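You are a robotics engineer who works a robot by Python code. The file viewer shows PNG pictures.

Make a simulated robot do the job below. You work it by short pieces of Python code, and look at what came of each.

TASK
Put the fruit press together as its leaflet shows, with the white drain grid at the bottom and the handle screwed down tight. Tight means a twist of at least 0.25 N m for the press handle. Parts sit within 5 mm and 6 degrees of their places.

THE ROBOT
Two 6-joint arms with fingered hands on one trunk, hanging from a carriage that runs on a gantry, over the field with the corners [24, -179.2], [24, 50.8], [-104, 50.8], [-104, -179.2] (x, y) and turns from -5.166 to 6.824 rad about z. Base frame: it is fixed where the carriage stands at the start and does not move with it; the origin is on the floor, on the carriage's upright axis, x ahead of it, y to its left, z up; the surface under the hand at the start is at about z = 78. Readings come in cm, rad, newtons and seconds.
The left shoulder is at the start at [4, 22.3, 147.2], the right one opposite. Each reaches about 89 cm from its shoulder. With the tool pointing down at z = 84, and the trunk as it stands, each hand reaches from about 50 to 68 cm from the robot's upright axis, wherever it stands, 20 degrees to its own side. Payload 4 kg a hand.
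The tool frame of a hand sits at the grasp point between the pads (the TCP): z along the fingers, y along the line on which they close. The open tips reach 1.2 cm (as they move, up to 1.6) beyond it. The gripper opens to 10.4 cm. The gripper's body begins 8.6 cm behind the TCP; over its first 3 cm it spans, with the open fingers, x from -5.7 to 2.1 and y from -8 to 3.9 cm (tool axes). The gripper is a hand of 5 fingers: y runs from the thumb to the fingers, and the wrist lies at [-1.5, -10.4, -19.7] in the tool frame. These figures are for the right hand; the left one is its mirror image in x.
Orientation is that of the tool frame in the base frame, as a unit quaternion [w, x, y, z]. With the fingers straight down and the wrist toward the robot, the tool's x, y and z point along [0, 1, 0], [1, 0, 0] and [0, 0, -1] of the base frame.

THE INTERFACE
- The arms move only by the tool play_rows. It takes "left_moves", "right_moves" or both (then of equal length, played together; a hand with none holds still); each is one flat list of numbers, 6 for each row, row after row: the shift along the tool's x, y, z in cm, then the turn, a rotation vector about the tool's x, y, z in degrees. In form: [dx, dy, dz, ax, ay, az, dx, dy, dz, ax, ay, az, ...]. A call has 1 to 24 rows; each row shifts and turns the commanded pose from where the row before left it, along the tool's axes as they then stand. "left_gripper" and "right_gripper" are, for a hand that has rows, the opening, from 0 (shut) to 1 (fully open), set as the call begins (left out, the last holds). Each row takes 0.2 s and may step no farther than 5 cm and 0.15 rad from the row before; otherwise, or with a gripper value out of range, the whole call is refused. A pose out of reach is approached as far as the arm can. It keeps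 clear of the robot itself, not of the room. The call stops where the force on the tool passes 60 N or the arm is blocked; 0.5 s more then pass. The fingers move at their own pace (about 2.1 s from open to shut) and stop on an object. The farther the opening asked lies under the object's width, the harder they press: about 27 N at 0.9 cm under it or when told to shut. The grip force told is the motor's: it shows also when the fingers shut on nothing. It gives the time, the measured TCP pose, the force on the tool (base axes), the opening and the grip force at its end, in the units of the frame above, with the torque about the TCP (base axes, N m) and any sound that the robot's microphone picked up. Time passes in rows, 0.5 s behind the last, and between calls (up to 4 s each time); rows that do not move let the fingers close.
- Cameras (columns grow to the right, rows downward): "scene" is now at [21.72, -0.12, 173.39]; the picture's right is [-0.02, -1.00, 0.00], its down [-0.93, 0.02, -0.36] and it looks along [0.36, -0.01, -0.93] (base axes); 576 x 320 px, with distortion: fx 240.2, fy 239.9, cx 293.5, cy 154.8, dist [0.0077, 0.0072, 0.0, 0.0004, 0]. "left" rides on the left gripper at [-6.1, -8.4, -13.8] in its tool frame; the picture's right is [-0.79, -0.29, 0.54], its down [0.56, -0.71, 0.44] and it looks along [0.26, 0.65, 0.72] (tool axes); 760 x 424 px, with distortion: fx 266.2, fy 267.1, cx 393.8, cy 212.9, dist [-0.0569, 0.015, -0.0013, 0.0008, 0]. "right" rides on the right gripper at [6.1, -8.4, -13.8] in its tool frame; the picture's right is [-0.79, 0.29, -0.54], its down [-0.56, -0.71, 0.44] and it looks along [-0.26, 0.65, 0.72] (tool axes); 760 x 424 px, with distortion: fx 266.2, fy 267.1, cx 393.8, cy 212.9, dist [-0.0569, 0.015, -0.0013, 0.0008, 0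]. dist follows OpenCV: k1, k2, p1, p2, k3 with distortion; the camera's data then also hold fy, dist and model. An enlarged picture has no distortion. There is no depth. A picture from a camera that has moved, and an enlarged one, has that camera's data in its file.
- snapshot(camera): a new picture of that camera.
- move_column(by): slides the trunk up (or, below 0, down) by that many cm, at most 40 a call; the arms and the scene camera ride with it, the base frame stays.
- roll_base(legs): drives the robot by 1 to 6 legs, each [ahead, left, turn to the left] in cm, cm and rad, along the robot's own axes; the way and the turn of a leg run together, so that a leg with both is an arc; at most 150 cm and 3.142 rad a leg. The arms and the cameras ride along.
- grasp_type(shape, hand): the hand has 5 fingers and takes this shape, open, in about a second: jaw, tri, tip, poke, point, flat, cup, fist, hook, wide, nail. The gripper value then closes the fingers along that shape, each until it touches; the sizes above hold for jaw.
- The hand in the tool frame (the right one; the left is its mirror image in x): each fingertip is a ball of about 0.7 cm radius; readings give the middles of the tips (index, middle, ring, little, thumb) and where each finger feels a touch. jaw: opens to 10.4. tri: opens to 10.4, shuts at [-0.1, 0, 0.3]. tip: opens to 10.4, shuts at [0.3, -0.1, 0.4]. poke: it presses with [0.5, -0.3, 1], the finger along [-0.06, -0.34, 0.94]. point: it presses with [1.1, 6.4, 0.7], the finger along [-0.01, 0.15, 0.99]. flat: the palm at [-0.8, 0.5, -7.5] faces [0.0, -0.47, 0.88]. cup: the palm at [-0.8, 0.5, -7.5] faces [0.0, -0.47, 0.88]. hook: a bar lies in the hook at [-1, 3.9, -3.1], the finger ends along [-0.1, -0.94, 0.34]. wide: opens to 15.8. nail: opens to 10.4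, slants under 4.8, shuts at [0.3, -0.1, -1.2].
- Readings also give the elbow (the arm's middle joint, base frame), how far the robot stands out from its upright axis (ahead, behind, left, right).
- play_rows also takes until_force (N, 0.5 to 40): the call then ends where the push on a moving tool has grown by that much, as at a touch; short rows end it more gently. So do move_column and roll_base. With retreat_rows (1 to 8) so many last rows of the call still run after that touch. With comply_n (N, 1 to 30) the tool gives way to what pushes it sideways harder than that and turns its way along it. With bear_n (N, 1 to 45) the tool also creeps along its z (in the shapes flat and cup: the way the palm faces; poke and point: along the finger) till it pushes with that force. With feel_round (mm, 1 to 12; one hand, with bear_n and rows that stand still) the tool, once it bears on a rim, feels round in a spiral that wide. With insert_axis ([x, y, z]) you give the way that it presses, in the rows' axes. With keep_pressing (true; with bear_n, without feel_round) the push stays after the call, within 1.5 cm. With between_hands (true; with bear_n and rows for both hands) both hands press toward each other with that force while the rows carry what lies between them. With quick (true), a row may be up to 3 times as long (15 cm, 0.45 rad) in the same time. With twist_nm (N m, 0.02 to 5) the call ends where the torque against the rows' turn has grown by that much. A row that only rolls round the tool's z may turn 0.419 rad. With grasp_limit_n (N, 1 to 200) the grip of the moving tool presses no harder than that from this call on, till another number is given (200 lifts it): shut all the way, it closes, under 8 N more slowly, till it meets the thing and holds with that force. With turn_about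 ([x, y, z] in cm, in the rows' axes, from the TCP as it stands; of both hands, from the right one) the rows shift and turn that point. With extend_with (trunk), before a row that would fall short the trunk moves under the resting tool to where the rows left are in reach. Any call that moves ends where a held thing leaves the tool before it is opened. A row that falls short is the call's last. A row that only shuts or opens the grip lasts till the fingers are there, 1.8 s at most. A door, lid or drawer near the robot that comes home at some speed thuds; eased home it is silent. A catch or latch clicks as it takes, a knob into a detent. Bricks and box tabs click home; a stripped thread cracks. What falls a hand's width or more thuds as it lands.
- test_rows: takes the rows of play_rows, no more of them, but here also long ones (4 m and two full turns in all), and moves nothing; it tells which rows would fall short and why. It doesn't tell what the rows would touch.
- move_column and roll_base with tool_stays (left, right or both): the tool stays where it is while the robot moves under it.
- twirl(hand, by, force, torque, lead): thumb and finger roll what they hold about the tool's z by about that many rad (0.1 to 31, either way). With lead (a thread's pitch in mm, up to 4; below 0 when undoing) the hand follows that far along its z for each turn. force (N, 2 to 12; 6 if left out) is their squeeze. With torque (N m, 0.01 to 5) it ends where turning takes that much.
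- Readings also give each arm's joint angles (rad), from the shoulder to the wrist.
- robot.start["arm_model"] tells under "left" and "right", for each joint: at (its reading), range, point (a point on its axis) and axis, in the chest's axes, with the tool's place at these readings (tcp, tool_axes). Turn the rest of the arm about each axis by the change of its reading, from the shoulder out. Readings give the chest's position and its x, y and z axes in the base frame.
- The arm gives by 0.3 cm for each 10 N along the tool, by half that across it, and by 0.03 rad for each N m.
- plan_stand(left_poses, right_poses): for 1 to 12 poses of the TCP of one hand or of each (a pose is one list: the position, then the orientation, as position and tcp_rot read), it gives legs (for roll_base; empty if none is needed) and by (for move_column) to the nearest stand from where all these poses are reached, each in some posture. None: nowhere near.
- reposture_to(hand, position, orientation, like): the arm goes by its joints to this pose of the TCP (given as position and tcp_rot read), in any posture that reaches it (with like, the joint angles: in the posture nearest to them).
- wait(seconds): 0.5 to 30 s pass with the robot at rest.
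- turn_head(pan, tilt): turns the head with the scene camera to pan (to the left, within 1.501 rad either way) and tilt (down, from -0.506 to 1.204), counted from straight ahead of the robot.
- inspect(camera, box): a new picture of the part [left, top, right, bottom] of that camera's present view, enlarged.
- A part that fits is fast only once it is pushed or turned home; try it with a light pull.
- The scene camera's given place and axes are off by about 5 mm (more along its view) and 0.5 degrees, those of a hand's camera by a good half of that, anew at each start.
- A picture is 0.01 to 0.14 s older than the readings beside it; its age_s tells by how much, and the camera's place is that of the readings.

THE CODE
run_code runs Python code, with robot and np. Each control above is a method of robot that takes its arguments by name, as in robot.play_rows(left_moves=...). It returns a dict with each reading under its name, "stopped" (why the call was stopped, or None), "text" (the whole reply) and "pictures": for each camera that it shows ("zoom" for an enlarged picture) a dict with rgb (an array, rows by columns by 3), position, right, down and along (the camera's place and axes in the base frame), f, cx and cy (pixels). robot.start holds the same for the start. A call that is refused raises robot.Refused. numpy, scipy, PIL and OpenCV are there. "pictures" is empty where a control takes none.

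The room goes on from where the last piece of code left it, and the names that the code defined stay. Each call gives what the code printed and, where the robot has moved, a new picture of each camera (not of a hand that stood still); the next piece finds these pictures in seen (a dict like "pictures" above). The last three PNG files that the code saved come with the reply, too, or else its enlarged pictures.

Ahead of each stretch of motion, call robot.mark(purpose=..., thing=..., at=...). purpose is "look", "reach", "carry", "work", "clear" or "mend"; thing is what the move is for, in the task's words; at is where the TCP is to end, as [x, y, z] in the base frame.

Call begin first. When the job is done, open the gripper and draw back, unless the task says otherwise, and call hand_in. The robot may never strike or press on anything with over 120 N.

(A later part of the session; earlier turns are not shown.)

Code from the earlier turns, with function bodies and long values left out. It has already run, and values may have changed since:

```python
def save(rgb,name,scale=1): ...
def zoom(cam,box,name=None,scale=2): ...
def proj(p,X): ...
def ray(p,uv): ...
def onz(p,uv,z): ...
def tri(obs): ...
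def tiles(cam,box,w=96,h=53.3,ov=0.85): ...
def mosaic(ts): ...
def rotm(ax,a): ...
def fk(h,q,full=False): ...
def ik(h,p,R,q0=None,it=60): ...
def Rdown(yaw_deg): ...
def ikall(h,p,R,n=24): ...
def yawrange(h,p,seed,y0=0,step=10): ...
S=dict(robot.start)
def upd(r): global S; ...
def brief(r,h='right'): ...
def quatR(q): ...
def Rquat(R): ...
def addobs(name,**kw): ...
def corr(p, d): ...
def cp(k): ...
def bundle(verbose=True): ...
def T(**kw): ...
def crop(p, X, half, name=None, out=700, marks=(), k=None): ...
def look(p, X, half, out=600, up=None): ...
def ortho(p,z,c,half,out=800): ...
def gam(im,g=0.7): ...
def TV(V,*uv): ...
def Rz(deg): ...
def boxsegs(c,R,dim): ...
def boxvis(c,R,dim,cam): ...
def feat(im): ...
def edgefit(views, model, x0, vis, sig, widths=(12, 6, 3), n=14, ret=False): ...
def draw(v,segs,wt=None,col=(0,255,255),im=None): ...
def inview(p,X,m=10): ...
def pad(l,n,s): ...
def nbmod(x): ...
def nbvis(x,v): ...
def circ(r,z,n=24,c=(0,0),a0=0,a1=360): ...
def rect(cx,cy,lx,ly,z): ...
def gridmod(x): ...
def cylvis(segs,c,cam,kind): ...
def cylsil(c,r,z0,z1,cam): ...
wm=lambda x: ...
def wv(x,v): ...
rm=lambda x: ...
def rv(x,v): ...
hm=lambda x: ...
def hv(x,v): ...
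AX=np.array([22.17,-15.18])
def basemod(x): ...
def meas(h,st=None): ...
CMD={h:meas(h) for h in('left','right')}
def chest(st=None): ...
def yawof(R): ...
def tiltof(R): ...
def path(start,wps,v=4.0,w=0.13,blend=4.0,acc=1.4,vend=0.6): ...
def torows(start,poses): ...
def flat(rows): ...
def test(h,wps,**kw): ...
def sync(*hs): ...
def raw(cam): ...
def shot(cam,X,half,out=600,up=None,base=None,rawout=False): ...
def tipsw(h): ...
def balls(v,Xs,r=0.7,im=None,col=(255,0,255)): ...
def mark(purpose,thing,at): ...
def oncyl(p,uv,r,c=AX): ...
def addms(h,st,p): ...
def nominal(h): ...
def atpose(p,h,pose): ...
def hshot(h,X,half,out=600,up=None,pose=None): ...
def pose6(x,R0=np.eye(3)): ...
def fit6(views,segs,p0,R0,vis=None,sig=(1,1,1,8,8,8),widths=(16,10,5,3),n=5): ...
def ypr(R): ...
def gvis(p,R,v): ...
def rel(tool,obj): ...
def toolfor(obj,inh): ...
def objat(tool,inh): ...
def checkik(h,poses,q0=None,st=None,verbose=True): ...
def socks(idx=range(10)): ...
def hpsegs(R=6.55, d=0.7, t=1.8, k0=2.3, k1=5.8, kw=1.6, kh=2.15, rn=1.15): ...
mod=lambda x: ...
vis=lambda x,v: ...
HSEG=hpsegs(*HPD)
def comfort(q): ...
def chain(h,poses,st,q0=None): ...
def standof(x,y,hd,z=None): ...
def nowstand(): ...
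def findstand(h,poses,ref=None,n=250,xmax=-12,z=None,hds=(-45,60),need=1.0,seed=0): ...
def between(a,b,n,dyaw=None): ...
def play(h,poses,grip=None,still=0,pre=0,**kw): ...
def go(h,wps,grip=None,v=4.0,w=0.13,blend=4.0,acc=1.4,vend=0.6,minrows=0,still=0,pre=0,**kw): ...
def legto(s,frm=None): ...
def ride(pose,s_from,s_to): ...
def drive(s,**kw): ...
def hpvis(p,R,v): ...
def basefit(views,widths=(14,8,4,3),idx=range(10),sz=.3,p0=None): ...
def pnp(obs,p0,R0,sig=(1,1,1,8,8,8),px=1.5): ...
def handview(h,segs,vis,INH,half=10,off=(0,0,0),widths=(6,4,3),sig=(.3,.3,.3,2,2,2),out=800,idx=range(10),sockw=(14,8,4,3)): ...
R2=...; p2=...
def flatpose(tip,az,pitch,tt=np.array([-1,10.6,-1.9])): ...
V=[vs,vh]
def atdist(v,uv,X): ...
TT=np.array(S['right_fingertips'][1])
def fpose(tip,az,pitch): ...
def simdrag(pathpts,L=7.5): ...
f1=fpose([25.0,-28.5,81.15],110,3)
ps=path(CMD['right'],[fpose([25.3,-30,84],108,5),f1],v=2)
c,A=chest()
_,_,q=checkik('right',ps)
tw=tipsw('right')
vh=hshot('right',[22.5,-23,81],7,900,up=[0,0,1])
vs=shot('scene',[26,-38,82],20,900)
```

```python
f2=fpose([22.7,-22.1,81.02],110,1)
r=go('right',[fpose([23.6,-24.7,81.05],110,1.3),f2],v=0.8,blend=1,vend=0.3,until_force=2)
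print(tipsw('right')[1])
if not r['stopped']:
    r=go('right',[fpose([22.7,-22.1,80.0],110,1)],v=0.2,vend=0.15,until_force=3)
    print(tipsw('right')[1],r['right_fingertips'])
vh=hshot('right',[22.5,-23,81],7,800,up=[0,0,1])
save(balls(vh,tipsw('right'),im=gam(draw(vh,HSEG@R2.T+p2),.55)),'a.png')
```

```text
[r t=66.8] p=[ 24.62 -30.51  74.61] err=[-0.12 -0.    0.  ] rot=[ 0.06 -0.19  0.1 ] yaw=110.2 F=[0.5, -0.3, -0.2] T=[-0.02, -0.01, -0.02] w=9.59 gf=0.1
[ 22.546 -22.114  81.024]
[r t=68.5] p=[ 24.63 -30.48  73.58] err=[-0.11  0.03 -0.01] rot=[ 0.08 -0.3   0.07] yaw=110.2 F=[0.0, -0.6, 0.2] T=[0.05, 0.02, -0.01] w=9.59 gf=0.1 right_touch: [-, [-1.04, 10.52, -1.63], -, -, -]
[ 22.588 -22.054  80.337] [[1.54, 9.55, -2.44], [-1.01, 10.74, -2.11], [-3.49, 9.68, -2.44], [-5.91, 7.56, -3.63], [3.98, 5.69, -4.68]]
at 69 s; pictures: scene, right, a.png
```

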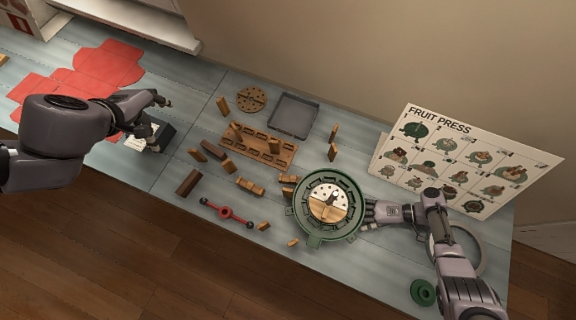

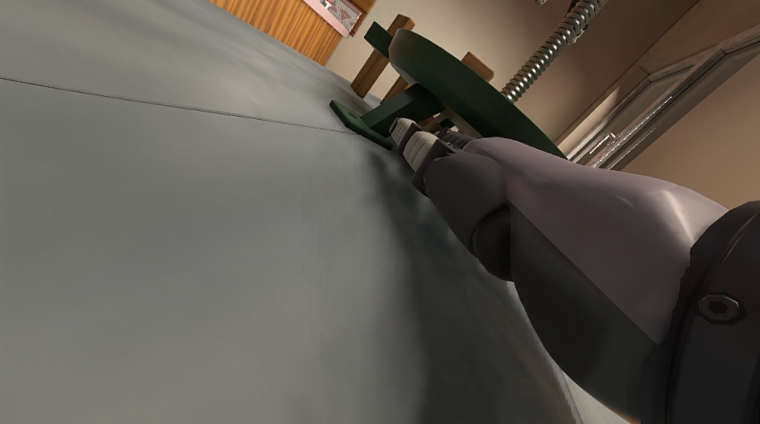

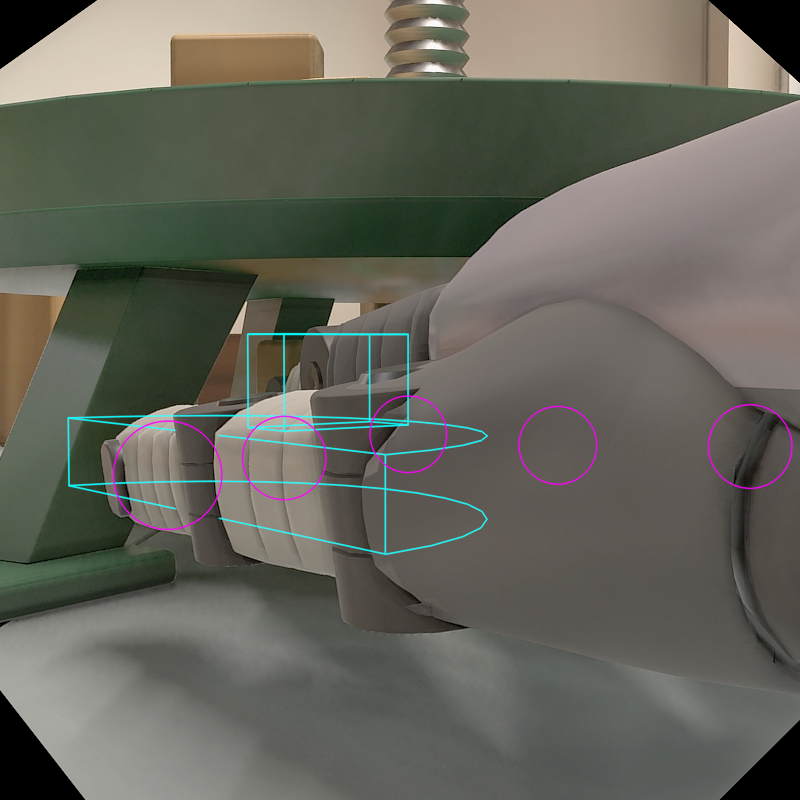

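```python
mark('work','second half plate',fpose([28.5,-39,79.3],95,10)[0])
r=go('right',[fpose([22.7,-22.1,79.25],110,5)],v=0.4,vend=0.2,w=0.03,still=4)
print(r['right_mean force'],r['left_mean force'],tipsw('right'),r['right_fingertips'])
```

```text
[r t=70.4] p=[ 24.82 -30.67  73.65] err=[-0.06  0.24  0.2 ] rot=[ 0.99  0.13 -0.16] yaw=109.9 F=[-0.9, 0.1, 7.5] T=[0.7, 0.09, 0.05] w=9.59 gf=0.0 right_touch: [-, [-0.96, 10.71, -1.94], -, -, -]
[-0.73, 0.13, 5.97] [-0.21, 0.05, 0.16] [[ 20.725 -23.925  79.754]
 [ 22.729 -21.825  80.175]
 [ 25.415 -22.106  79.826]
 [ 28.513 -23.562  80.061]
 [ 19.934 -28.927  80.223]] [[1.54, 9.55, -2.44], [-1.06, 10.9, -2.29], [-3.49, 9.68, -2.44], [-5.91, 7.56, -3.63], [3.98, 5.69, -4.68]]
at 70 s; pictures: scene, right
```

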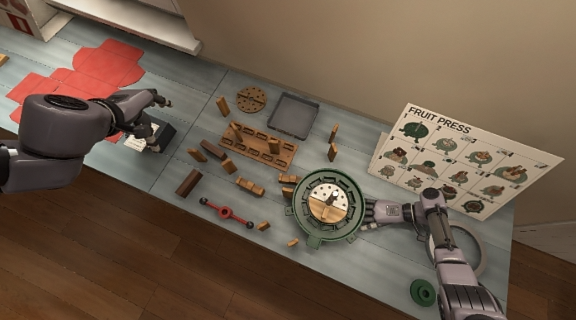

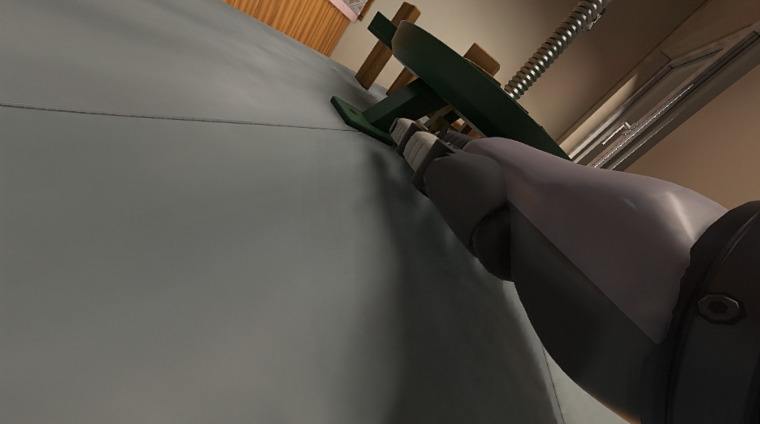

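```python
r=go('right',[fpose([27.3,-24.8,79.3],105,5.5),fpose([28.5,-30,79.3],101,7)],v=1.0,w=0.03,blend=3,vend=0.3,still=2)
print(r['right_mean force'],tipsw('right')[1])
vs=shot('scene',[26,-28,80],10,700)
save(balls(vs,tipsw('right'),im=gam(vs['rgb'])),'a.png')
```

```text
[r t=73.4] p=[ 29.6  -39.23  73.83] err=[0.28 0.   0.01] rot=[-0.2   0.36  0.16] yaw=101.0 F=[0.1, -0.2, -0.7] T=[0.02, -0.01, -0.01] w=9.59 gf=0.1
[0.26, -0.34, -0.15] [ 28.829 -29.999  79.571]
at 73 s; pictures: scene, right, a.png
```

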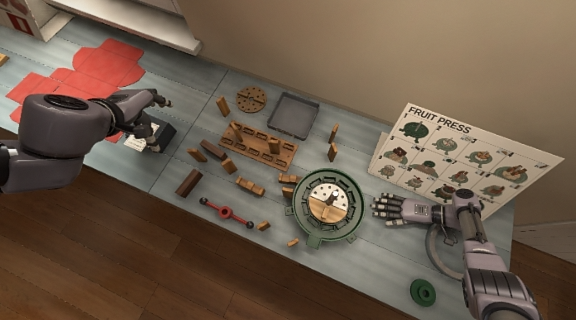

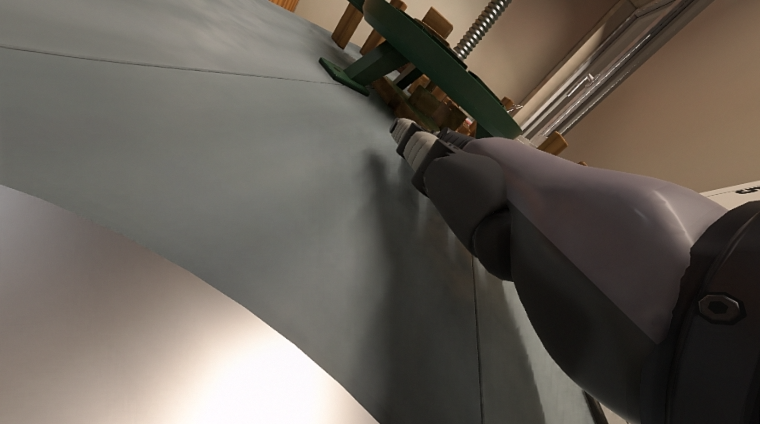

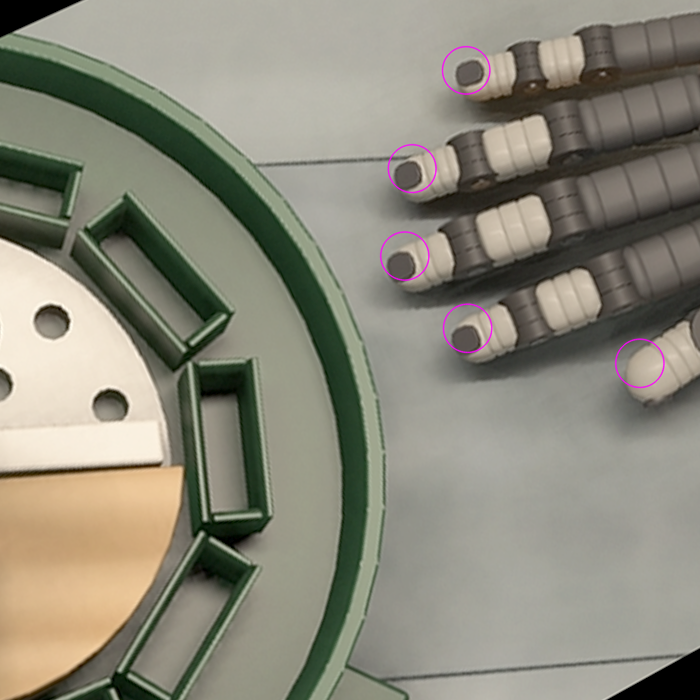

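```python
vh=hshot('right',[22.5,-19,80.5],8,1000,up=[0,0,1])
save(np.hstack([gam(vh['rgb'],.5),gam(draw(vh,HSEG@R2.T+p2),.5)])[200:800,:1950],'a.png'); print(vh['position'])
```

```text
[ 26.147 -52.845  83.721]
at 73 s; pictures: a.png
```

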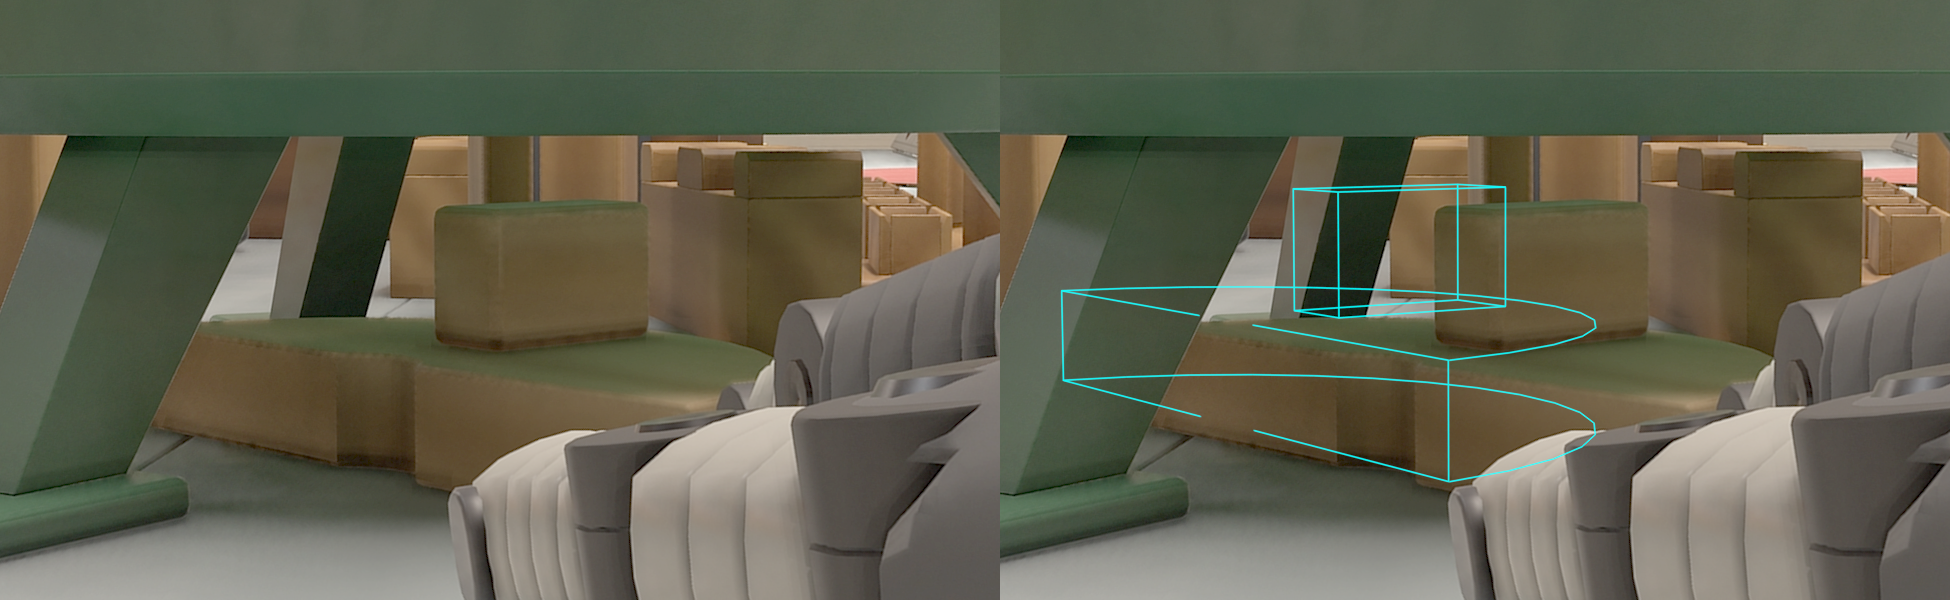

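```python
p3,R3=pnp([(vh,[(.68,.9,1.7),(.68,.9,0),(.68,-.9,1.7),(.68,-.9,0),(2.39,-.74,3.78),(2.39,-.74,1.7),(2.39,.74,3.78),(2.39,.74,1.7),(5.75,-.74,3.78),(5.75,-.74,1.7)],
 [(337,553),(337,666),(415,565),(415,687),(500,405),(500,550),(435,408),(435,540),(647,404),(647,533)])],np.array([20.5,-22,78.2]),Rz(41),sig=(3,3,.15,.01,.01,20))
print(p3,ypr(R3),'corner',p3+R3@[.68,-6.54,0],'corner2',p3+R3@[.68,6.54,0],'knob',p3+R3@[4.07,0,0])
vs=shot('scene',[24,-24,80],10,700)
save(np.hstack([gam(draw(vh,HSEG@R3.T+p3),.5)[150:850],balls(vs,tipsw('right'),im=gam(draw(vs,HSEG@R3.T+p3)))]),'a.png')
```

```text
pnp res [-0.3 -1.   0.5 -0.2  3.5 -2.2  3.9 -5.7 -2.9  6.2 -2.9  1.9 -5.8 -0.5 -5.4  3.7  2.8 -0.7  2.   1.4]
[ 20.651 -23.032  78.283] [50.41  0.   -0.  ] corner [ 26.125 -26.676  78.283] corner2 [ 16.044 -18.341  78.283] knob [ 23.245 -19.896  78.283]
at 73 s; pictures: a.png
```

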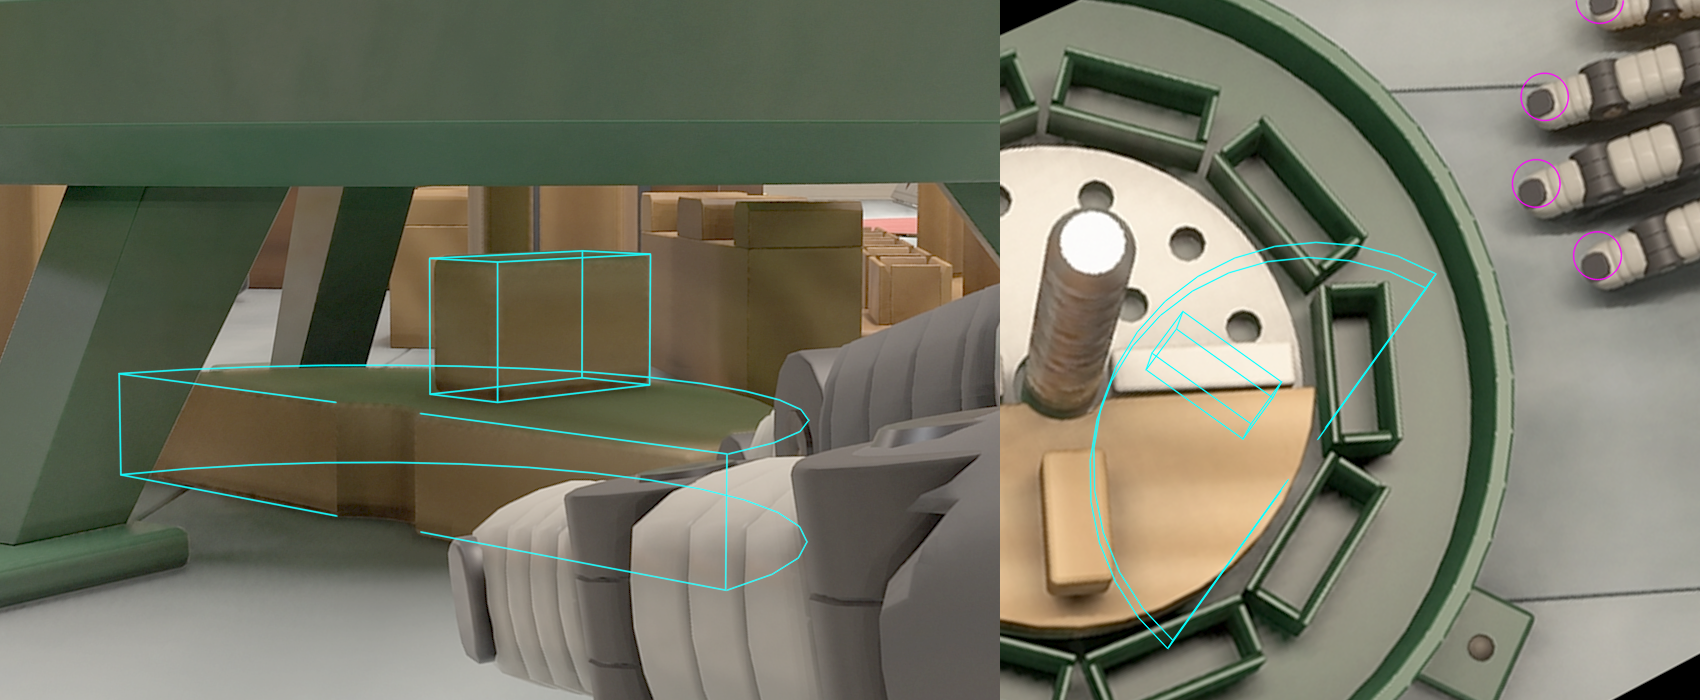

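```python
mark('mend','second half plate',fpose([23.9,-22.9,79.3],106,5)[0])
r=go('right',[fpose([28.0,-29,81.05],102,3),fpose([25.8,-25.7,81.0],104,1.5),fpose([23.9,-22.9,81.0],106,1.5)],v=1.0,w=0.04,blend=1.5,vend=0.3,until_force=2.5)
if not r['stopped']:
    r=go('right',[fpose([23.9,-22.9,79.35],106,5)],v=0.5,vend=0.2,w=0.03,still=3)
    print(r['right_mean force'],tipsw('right'))
```

```text
[r t=77.6] p=[ 25.13 -31.45  74.65] err=[-0.23  0.03 -0.01] rot=[-0.02  0.16 -0.14] yaw=105.8 F=[0.1, 0.0, 0.2] T=[0.01, 0.0, -0.01] w=9.59 gf=0.1
[r t=79.3] p=[ 25.56 -31.72  73.88] err=[0.1  0.12 0.33] rot=[1.25 0.05 0.17] yaw=106.3 F=[-1.4, 0.3, 8.3] T=[0.7, -0.06, 0.11] w=9.59 gf=0.1 right_touch: [-, [-1.04, 10.62, -1.63], [-3.5, 9.62, -2.11], -, -]
[-0.98, -0.67, 6.13] [[ 21.904 -24.753  80.014]
 [ 23.935 -22.817  80.148]
 [ 26.722 -23.166  80.243]
 [ 29.7   -24.891  80.321]
 [ 20.794 -29.697  80.461]]
at 79 s; pictures: scene, right
```

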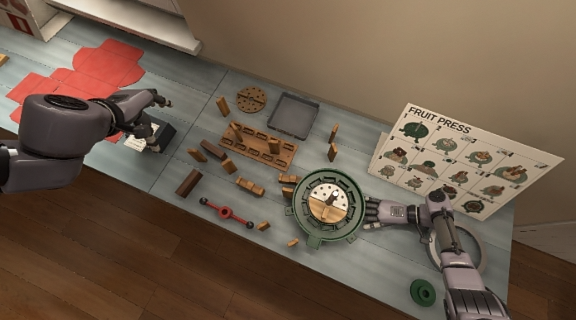

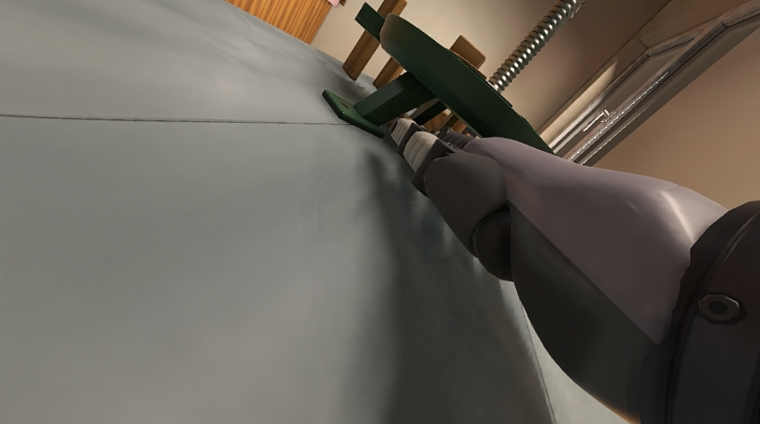

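```python
mark('work','second half plate',fpose([28,-31,79.3],100,8)[0])
r=go('right',[fpose([27.2,-27.3,79.3],103,6),fpose([28,-31,79.3],100,8)],v=0.9,w=0.03,blend=3,vend=0.3,still=2)
print(r['right_mean force'],tipsw('right')[1])
vs=shot('scene',[26,-28,80],10,700); vh=hshot('right',[24,-25,80.5],8,700,up=[0,0,1])
save(np.hstack([balls(vs,tipsw('right'),im=gam(vs['rgb'])),gam(vh['rgb'],.5)]),'a.png')
```

```text
[r t=82.2] p=[ 28.78 -40.12  74.06] err=[0.11 0.22 0.08] rot=[-0.1  -0.16  0.11] yaw=100.2 F=[0.4, 0.0, -1.0] T=[-0.03, 0.01, 0.02] w=9.59 gf=0.1
[-0.15, -0.12, -0.01] [ 28.119 -30.792  79.487]
at 82 s; pictures: scene, right, a.png
```

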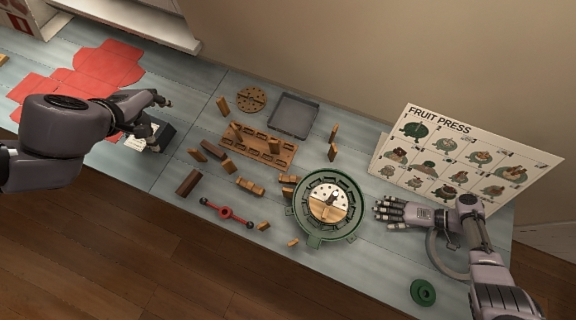

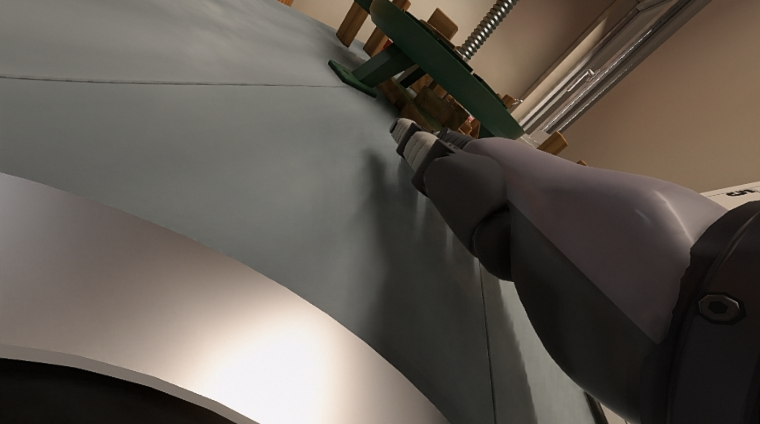

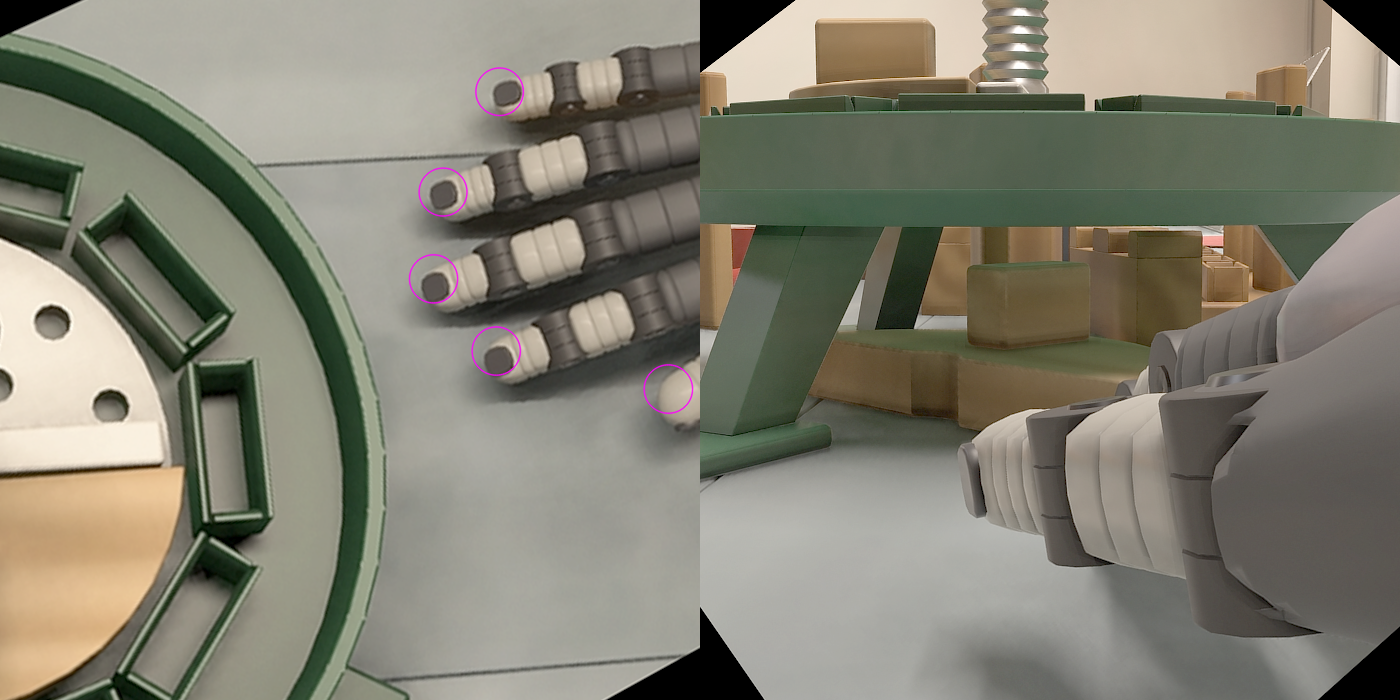

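```python
p4,R4=pnp([(vh,[(.68,.9,1.7),(.68,.9,0),(.68,-.9,1.7),(.68,-.9,0),(2.39,-.74,3.78),(2.39,-.74,1.7),(2.39,.74,3.78),(2.39,.74,1.7),(5.75,-.74,3.78),(5.75,-.74,1.7)],
 [(211,350),(211,414),(258,356),(258,426),(304,266),(304,347),(267,267),(267,342),(390,263),(390,340)])],p3,R3,sig=(3,3,.05,.01,.01,20))
print(p4,ypr(R4),'corner',p4+R4@[.68,-6.54,0],'knob',p4+R4@[4.07,0,0])
TIPS=np.array([[1.54,9.55,-2.44],[-0.96,10.57,-1.81],[-3.49,9.68,-2.44],[-5.91,7.56,-3.63],[3.98,5.69,-4.68]])
def fpose(tip,az,pitch,roll=0):
    R=Rdown(az)@rotm([1,0,0],-np.radians(28-pitch))@rotm([0,.883,.469],-np.radians(roll)); return np.asarray(tip,float)-R@TT,R
f=fpose([25.0,-23.2,79.35],97,7,5); Wt=TIPS@f[1].T+f[0]; print(Wt); print('in plate frame',((Wt-p4)@R4).round(2)); print('cam',f[0]+f[1]@[6.1,-8.4,-13.8])
pm=CMD['right']; 
TH=fpose([25,-32.5,88],103,10); th_t=TH[1].T@(np.array([23.76,-43.98,89.09])-TH[0]); print('thumb MCP bottom',f[0]+f[1]@th_t)
```

```text
pnp res [ 0.6 -0.5  1.5  0.4  0.1 -0.2  0.7 -2.8 -1.   2.8 -0.6  2.1 -2.6 -0.6 -2.   2.3  1.   0.4  0.7 -1.7]
[ 20.5   -22.516  78.342] [48.07  0.   -0.  ] corner [ 25.82  -26.38   78.342] knob [ 23.22  -19.488  78.342]
[[ 22.668 -24.7    79.356]
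 [ 25.    -23.2    79.35 ]
 [ 27.615 -23.917  79.838]
 [ 30.293 -25.986  80.398]
 [ 20.781 -29.397  79.852]]
in plate frame [[-0.18 -3.07  1.01]
 [ 2.5  -3.81  1.01]
 [ 3.71 -6.23  1.5 ]
 [ 3.96 -9.6   2.06]
 [-4.93 -4.81  1.51]]
cam [ 20.564 -45.993  83.128]
thumb MCP bottom [ 22.662 -34.558  79.543]
at 82 s; pictures: none, as the robot has not moved
```

```python
mark('mend','second half plate',fpose([24.3,-23,79.45],97,7,10)[0])
r=go('right',[fpose([27.3,-29.5,81.05],99,4),fpose([25.3,-25.6,81.0],97,2),fpose([24.3,-23.0,81.0],97,2)],v=1.0,w=0.04,blend=1.5,vend=0.3,until_force=2.5)
if not r['stopped']:
    r=go('right',[fpose([24.3,-23.0,79.45],97,7,10)],v=0.5,vend=0.2,w=0.04,still=3)
    print(r['right_mean force'],tipsw('right'))
```

```text
[r t=86.5] p=[ 24.27 -31.68  74.76] err=[-0.14  0.08  0.02] rot=[ 0.29  0.09 -0.16] yaw=96.8 F=[0.8, 0.4, -0.2] T=[-0.02, -0.06, 0.01] w=9.59 gf=0.1
[r t=88.7] p=[ 25.71 -32.17  74.07] err=[ 0.09 -0.03  0.16] rot=[0.77 0.02 0.18] yaw=102.2 F=[-0.5, -1.1, 5.5] T=[0.57, 0.05, 0.0] w=9.59 gf=0.0 right_touch: [-, [-0.93, 10.73, -1.85], -, -, -]
[0.32, -1.11, 4.75] [[ 22.064 -24.642  79.508]
 [ 24.231 -23.05   80.327]
 [ 26.878 -23.784  80.412]
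 [ 29.59  -25.86   81.168]
 [ 20.209 -29.373  79.73 ]]
at 89 s; pictures: scene, right
```

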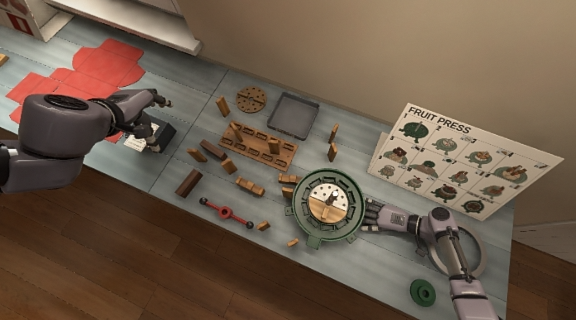

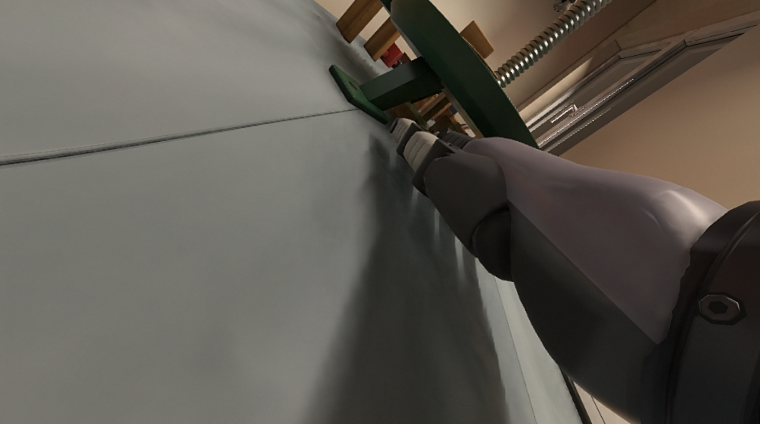

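```python
mark('work','second half plate',fpose([30.2,-24.7,79.45],80,8,10)[0])
w=[fpose([25.1,-22.7,79.45],97,7,10),fpose([27.8,-23.4,79.45],89,7.5,10),fpose([30.2,-24.7,79.45],80,8,10)]
r=go('right',w,v=0.9,w=0.04,blend=1,vend=0.3,still=2)
print(r['right_mean force'],tipsw('right')[:2])
vs=shot('scene',[29,-25,80],10,700); vh=hshot('right',[27,-23,80.5],8,700,up=[0,0,1])
save(np.hstack([balls(vs,tipsw('right'),im=gam(vs['rgb'])),gam(vh['rgb'],.5)]),'a.png')
```

```text
[r t=91.1] p=[ 28.78 -33.69  74.48] err=[0.01 0.22 0.41] rot=[ 1.42 -0.69  0.57] yaw=85.7 F=[-3.9, 2.1, 8.9] T=[0.68, -0.31, 0.27] w=9.59 gf=0.0 right_touch: [[1.04, 10.01, -2.24], [-0.88, 10.52, -1.68], -, -, -]
[-2.33, 1.46, 8.11] [[ 27.522 -25.337  79.863]
 [ 30.016 -24.511  80.304]]
at 91 s; pictures: scene, right, a.png
```

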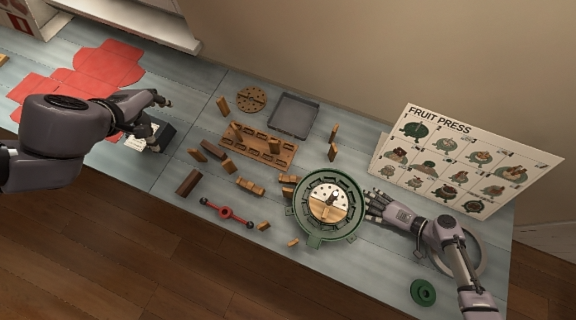

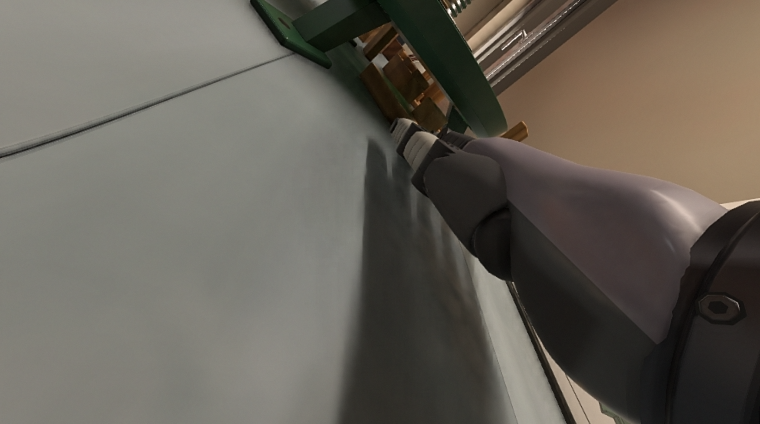

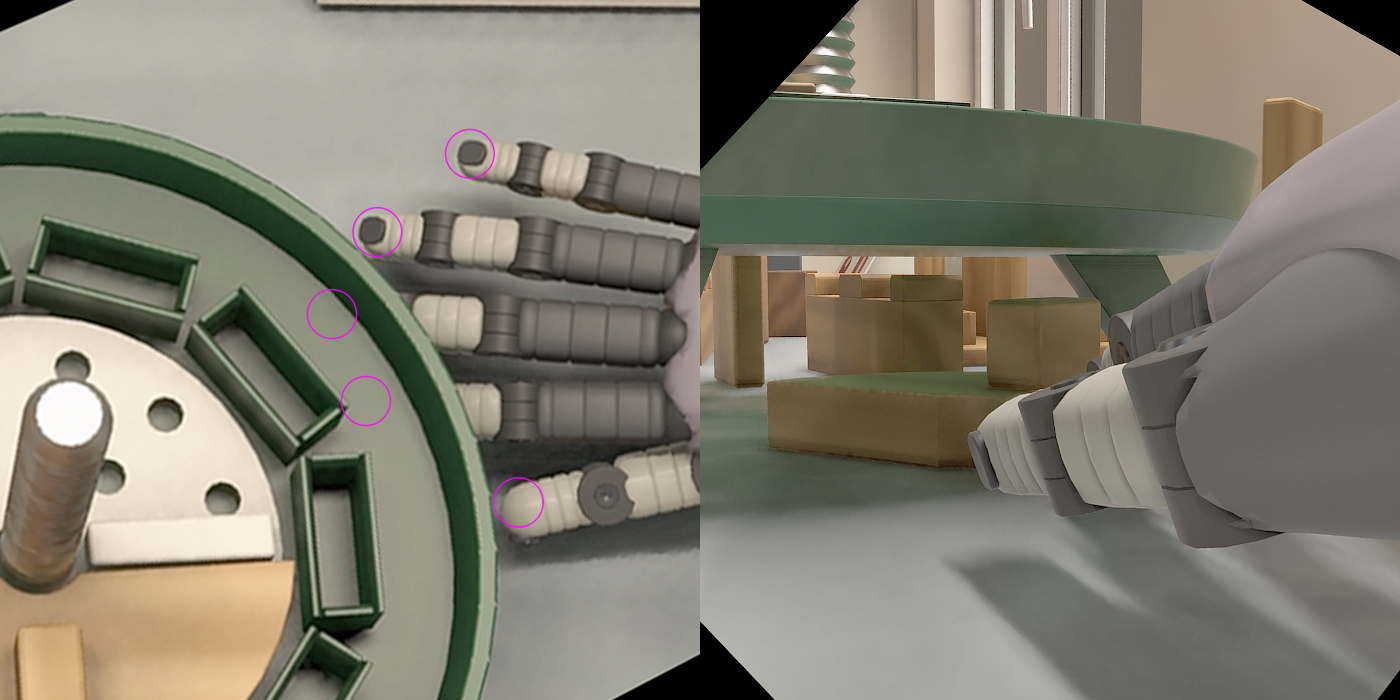

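```python
p5,R5=pnp([(vh,[(.68,6.54,1.7),(.68,6.54,0),(.68,.9,0),(2.39,-.74,3.78),(2.39,.74,3.78),(2.39,.74,1.7),(5.75,-.74,3.78)],
 [(68,381),(69,447),(239,467),(339,303),(287,301),(288,388),(400,300)])],np.array([26,-23,78.3]),Rz(40),sig=(3,3,.05,.01,.01,20))
print(p5,ypr(R5),'corner',p5+R5@[.68,-6.54,0],'corner2',p5+R5@[.68,6.54,0],'knob',p5+R5@[4.07,0,0])
print(((tipsw('right')-p5)@R5).round(2))
save(gam(draw(vh,HSEG@R5.T+p5),.5),'a.png')
```

```text
pnp res [-1.3 -1.6 -0.4 -3.7  2.6  0.2 -0.6  2.4 -0.2  2.4 -0.7 -0.6  3.8 -1.5]
[ 24.796 -22.869  77.671] [40.62 -0.    0.  ] corner [ 29.57  -27.391  77.671] corner2 [ 21.055 -17.462  77.671] knob [ 27.886 -20.219  77.671]
[[  0.46  -3.65   2.19]
 [  2.89  -4.64   2.63]
 [  3.66  -7.2    3.13]
 [  3.38 -10.6    3.91]
 [ -4.65  -4.62   2.42]]
at 91 s; pictures: a.png
```

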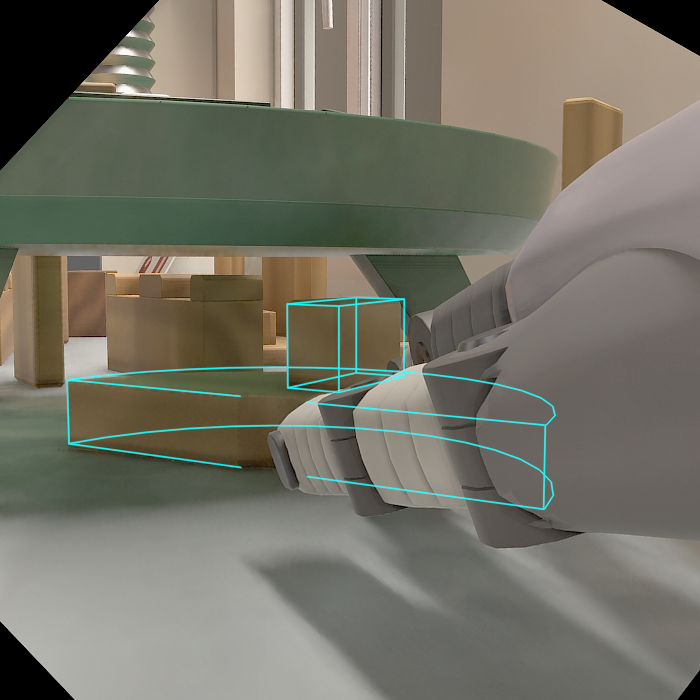

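```python
w0=[fpose([28.75,-23.5,79.55],78,10,13)]
w1=[fpose([29.3,-23.3,79.55],77,10,13),fpose([32.0,-24.0,79.55],65,10,13),fpose([34.3,-25.0,79.55],55,10,13)]
_,_,q=checkik('right',path(CMD['right'],w0+w1)); f=w1[-1]; print(TIPS@f[1].T+f[0],'cam',f[0]+f[1]@[6.1,-8.4,-13.8],'thumb',f[0]+f[1]@th_t)
r=go('right',w0+w1,v=0.9,w=0.05,blend=0.6,vend=0.3,still=2)
print(r['right_mean force'],tipsw('right')[:2])
vs=shot('scene',[32,-25,80],10,700); vh=hshot('right',[30,-23,80.5],8,700,up=[0,0,1],pose=meas('right'))
save(np.hstack([balls(vs,tipsw('right'),im=gam(vs['rgb'])),gam(vh['rgb'],.5)]),'a.png')
```

```text
ik: margin 0.74 err 0.00 maxstep 0.10 [-0.38  0.34  0.    1.57  1.3  -0.44 -1.43]
[[ 31.566 -24.627  79.278]
 [ 34.3   -25.     79.55 ]
 [ 35.753 -27.169  80.431]
 [ 36.36  -30.39   81.443]
 [ 27.03  -26.894  79.671]] cam [ 15.718 -38.882  83.484] thumb [ 25.086 -32.039  79.821]
[r t=94.2] p=[ 29.14 -33.04  74.99] err=[-0.15  0.05  0.47] rot=[ 0.99 -1.23  0.73] yaw=62.3 F=[-4.9, -1.4, 7.9] T=[0.67, -0.49, 0.42] w=0.01 gf=0.1 right_touch: [[1.42, 9.9, -2.04], [-0.96, 10.39, -1.31], -, -, -]
[-4.39, -1.26, 8.16] [[ 31.189 -24.714  79.806]
 [ 33.965 -24.943  80.364]]
at 94 s; pictures: scene, right, a.png
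```

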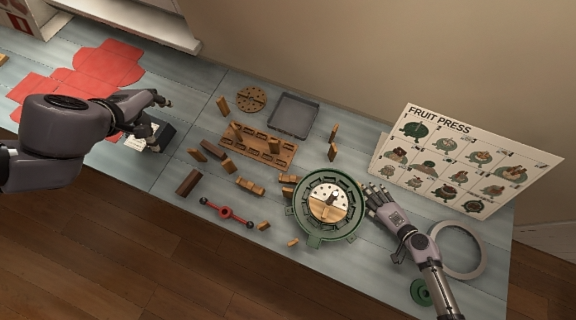

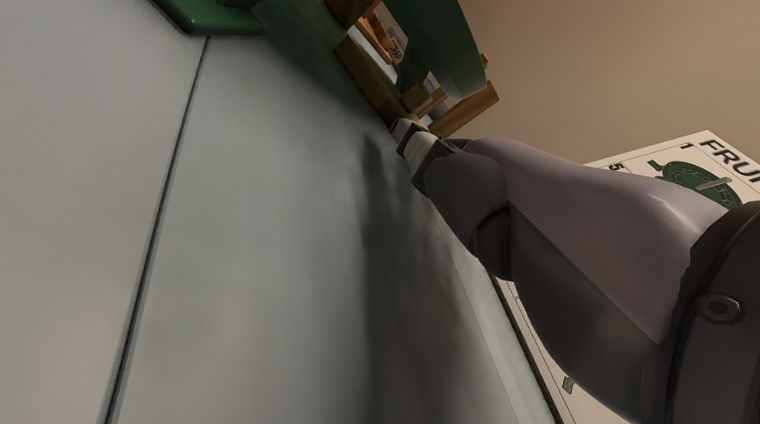

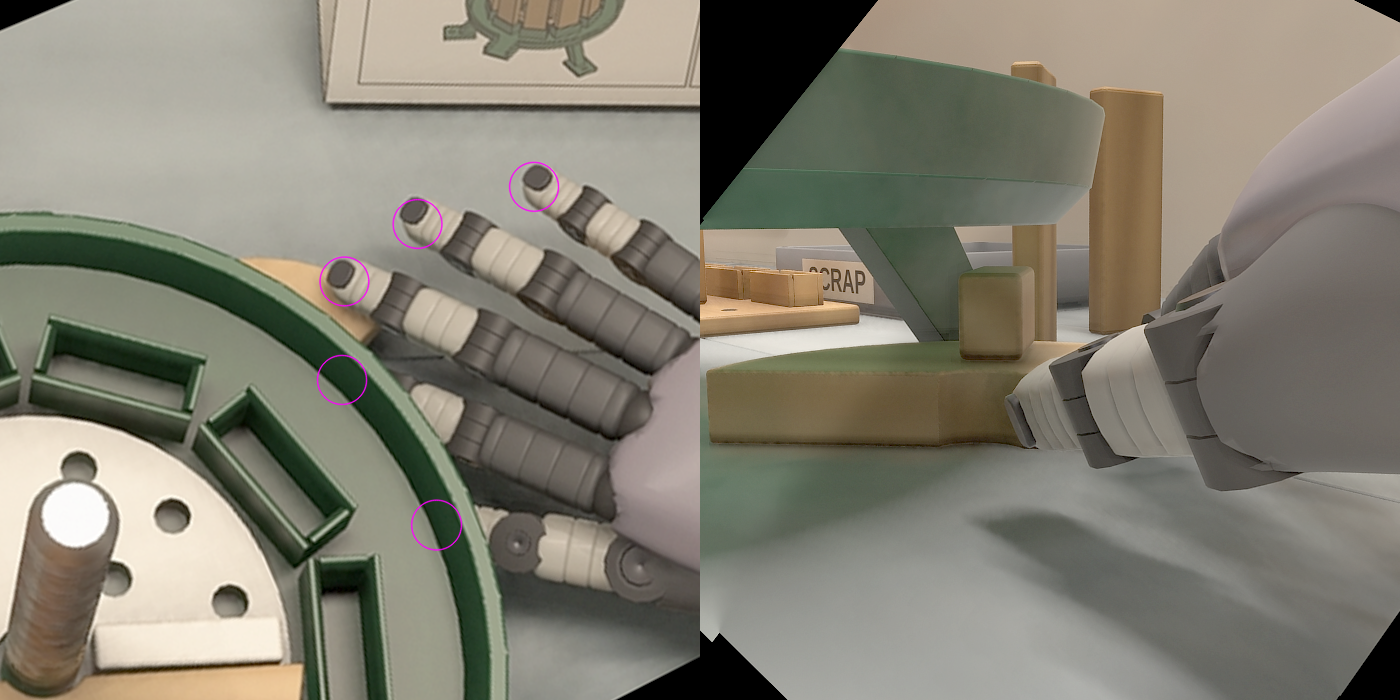

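```python
p6,R6=pnp([(vh,[(.68,6.54,1.7),(.68,6.54,0),(.68,.9,0),(.68,.9,1.7),(2.39,-.74,3.78),(2.39,.74,3.78),(2.39,.74,1.7),(2.39,-.74,1.7)],
 [(7,370),(10,441),(239,446),(239,372),(322,270),(260,272),(261,358),(322,359)]),(vs,[(.68,-6.54,1.7)],[(376,333)])],np.array([28,-22,78.3]),Rz(40),sig=(3,3,.15,.01,.01,20))
print(p6,ypr(R6),'corner',p6+R6@[.68,-6.54,0],'corner2',p6+R6@[.68,6.54,0],'knob',p6+R6@[4.07,0,0])
print(((tipsw('right')-p6)@R6).round(2))
save(np.hstack([gam(draw(vs,HSEG@R6.T+p6)),gam(draw(vh,HSEG@R6.T+p6),.5)]),'a.png')
```

```text
pnp res [ -0.6  -3.3  -0.   -4.4   1.   -2.6  -0.2  -0.6  -2.    6.8   0.2   4.3   0.3   2.3  -1.6   2.4  31.8 -21.2]
[ 28.243 -22.344  78.287] [41.57 -0.    0.  ] corner [ 33.091 -26.785  78.287] corner2 [ 24.412 -17.     78.287] knob [ 31.288 -19.643  78.287]
[[  0.63  -3.73   1.52]
 [  2.56  -5.74   2.08]
 [  2.19  -8.27   2.84]
 [  0.49 -11.17   3.83]
 [ -4.23  -2.42   1.91]]
at 94 s; pictures: a.png
```

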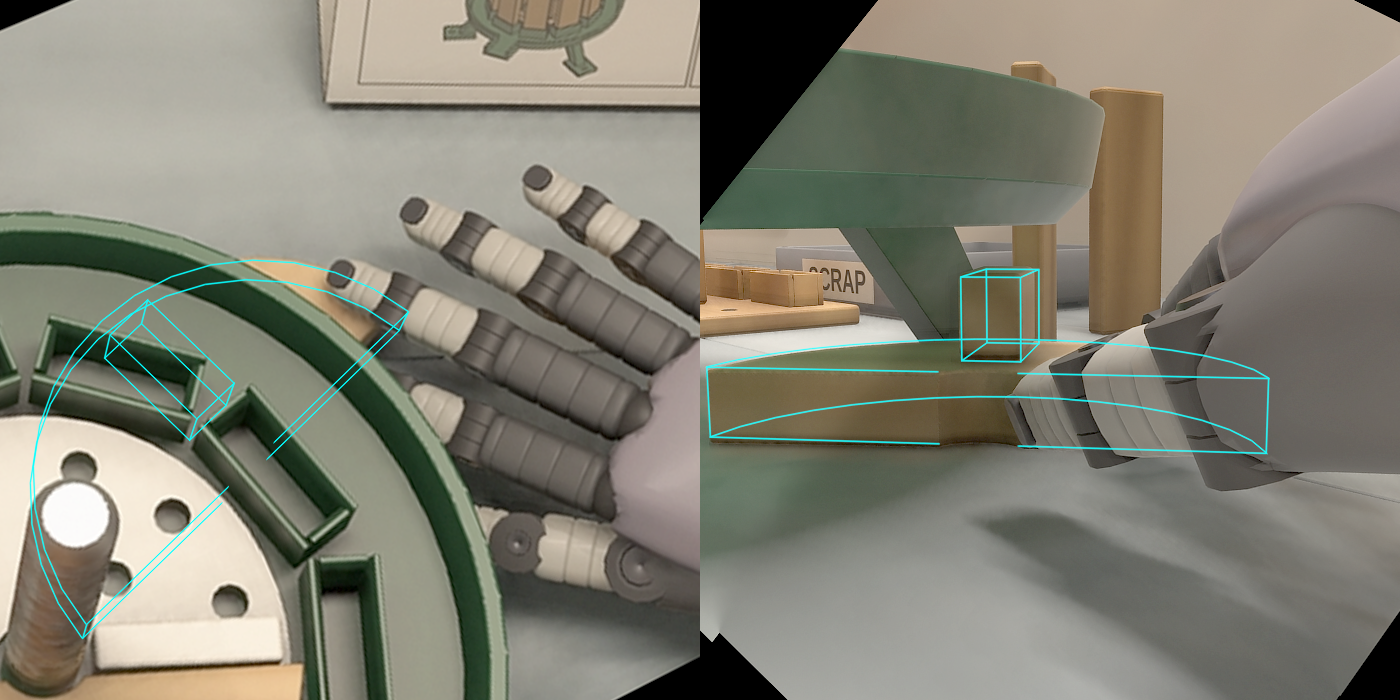

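```python
def tilted(yaw,tilt_y=0,tilt_x=0):
    # tilt_y>0: index side up (right hand); tilt_x>0: wrist leans toward the thumb side
    return Rdown(yaw)@rotm([0,1,0],np.radians(tilt_y))@rotm([1,0,0],-np.radians(tilt_x))
Rn=tilted(28,28); print(Rn)
pin=np.array([32.45,-22.4,79.35])
w=[fpose([35.0,-26.8,81.6],56,12,8),(np.array([29.5,-33,84.]),tilted(45,14,6))]
checkik('right',path(CMD['right'],w+[(pin-7*Rn[:,2],Rn),(pin,Rn),(pin+[-1,-10,0],tilted(5,28))]))
print(TIPS@w[1][1].T+w[1][0])
mark('reach','second half plate',pin)
r=go('right',w,v=2.2,blend=2)
r=upd(robot.grasp_type(shape="tip",hand="right"))
w=[(pin-6*Rn[:,2],Rn)]
r=go('right',w,v=2,grip=0.68,still=2); print(r['right_fingertips'])
tw=tipsw('right')
vs=shot('scene',CMD['right'][0]+[0,0,3],11,800); vh=hshot('right',CMD['right'][0]+[0,0,-1],10,800)
save(np.hstack([balls(vs,tw,im=gam(draw(vs,HSEG@R6.T+p6))),balls(vh,tw,im=gam(draw(vh,HSEG@R6.T+p6)))]),'a.png')
```

```text
[[-0.415  0.883 -0.22 ]
 [ 0.78   0.469  0.415]
 [ 0.469  0.    -0.883]]
ik: margin 0.60 err 0.01 maxstep 0.27 [-0.36  0.29  0.    1.68  0.55 -0.55  0.36]
[[ 35.565 -25.994  87.696]
 [ 37.955 -26.856  86.586]
 [ 39.11  -29.356  86.492]
 [ 39.356 -32.759  86.84 ]
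 [ 31.323 -27.512  90.056]]
[r t=95.9] p=[ 29.62 -33.02  83.98] err=[ 0.12 -0.02 -0.02] rot=[-0.25 -0.07 -0.2 ] yaw=43.4 F=[-0.7, 0.0, 0.7] T=[-0.04, -0.01, 0.0] w=0.01 gf=0.1
[r t=98.6] p=[ 33.74 -24.99  84.69] err=[-0.03 -0.1   0.04] rot=[ 0.18 -0.04  0.06] yaw=28.1 F=[0.1, 0.6, -1.3] T=[0.0, 0.01, 0.03] w=7.12 gf=0.0
[[0.94, 4.07, 0.41], [-1.06, -0.41, -4.71], [-2.61, -0.88, -5.57], [-4.19, -1.0, -6.11], [-0.01, -4.31, 0.32]]
at 99 s; pictures: scene, right, a.png
```

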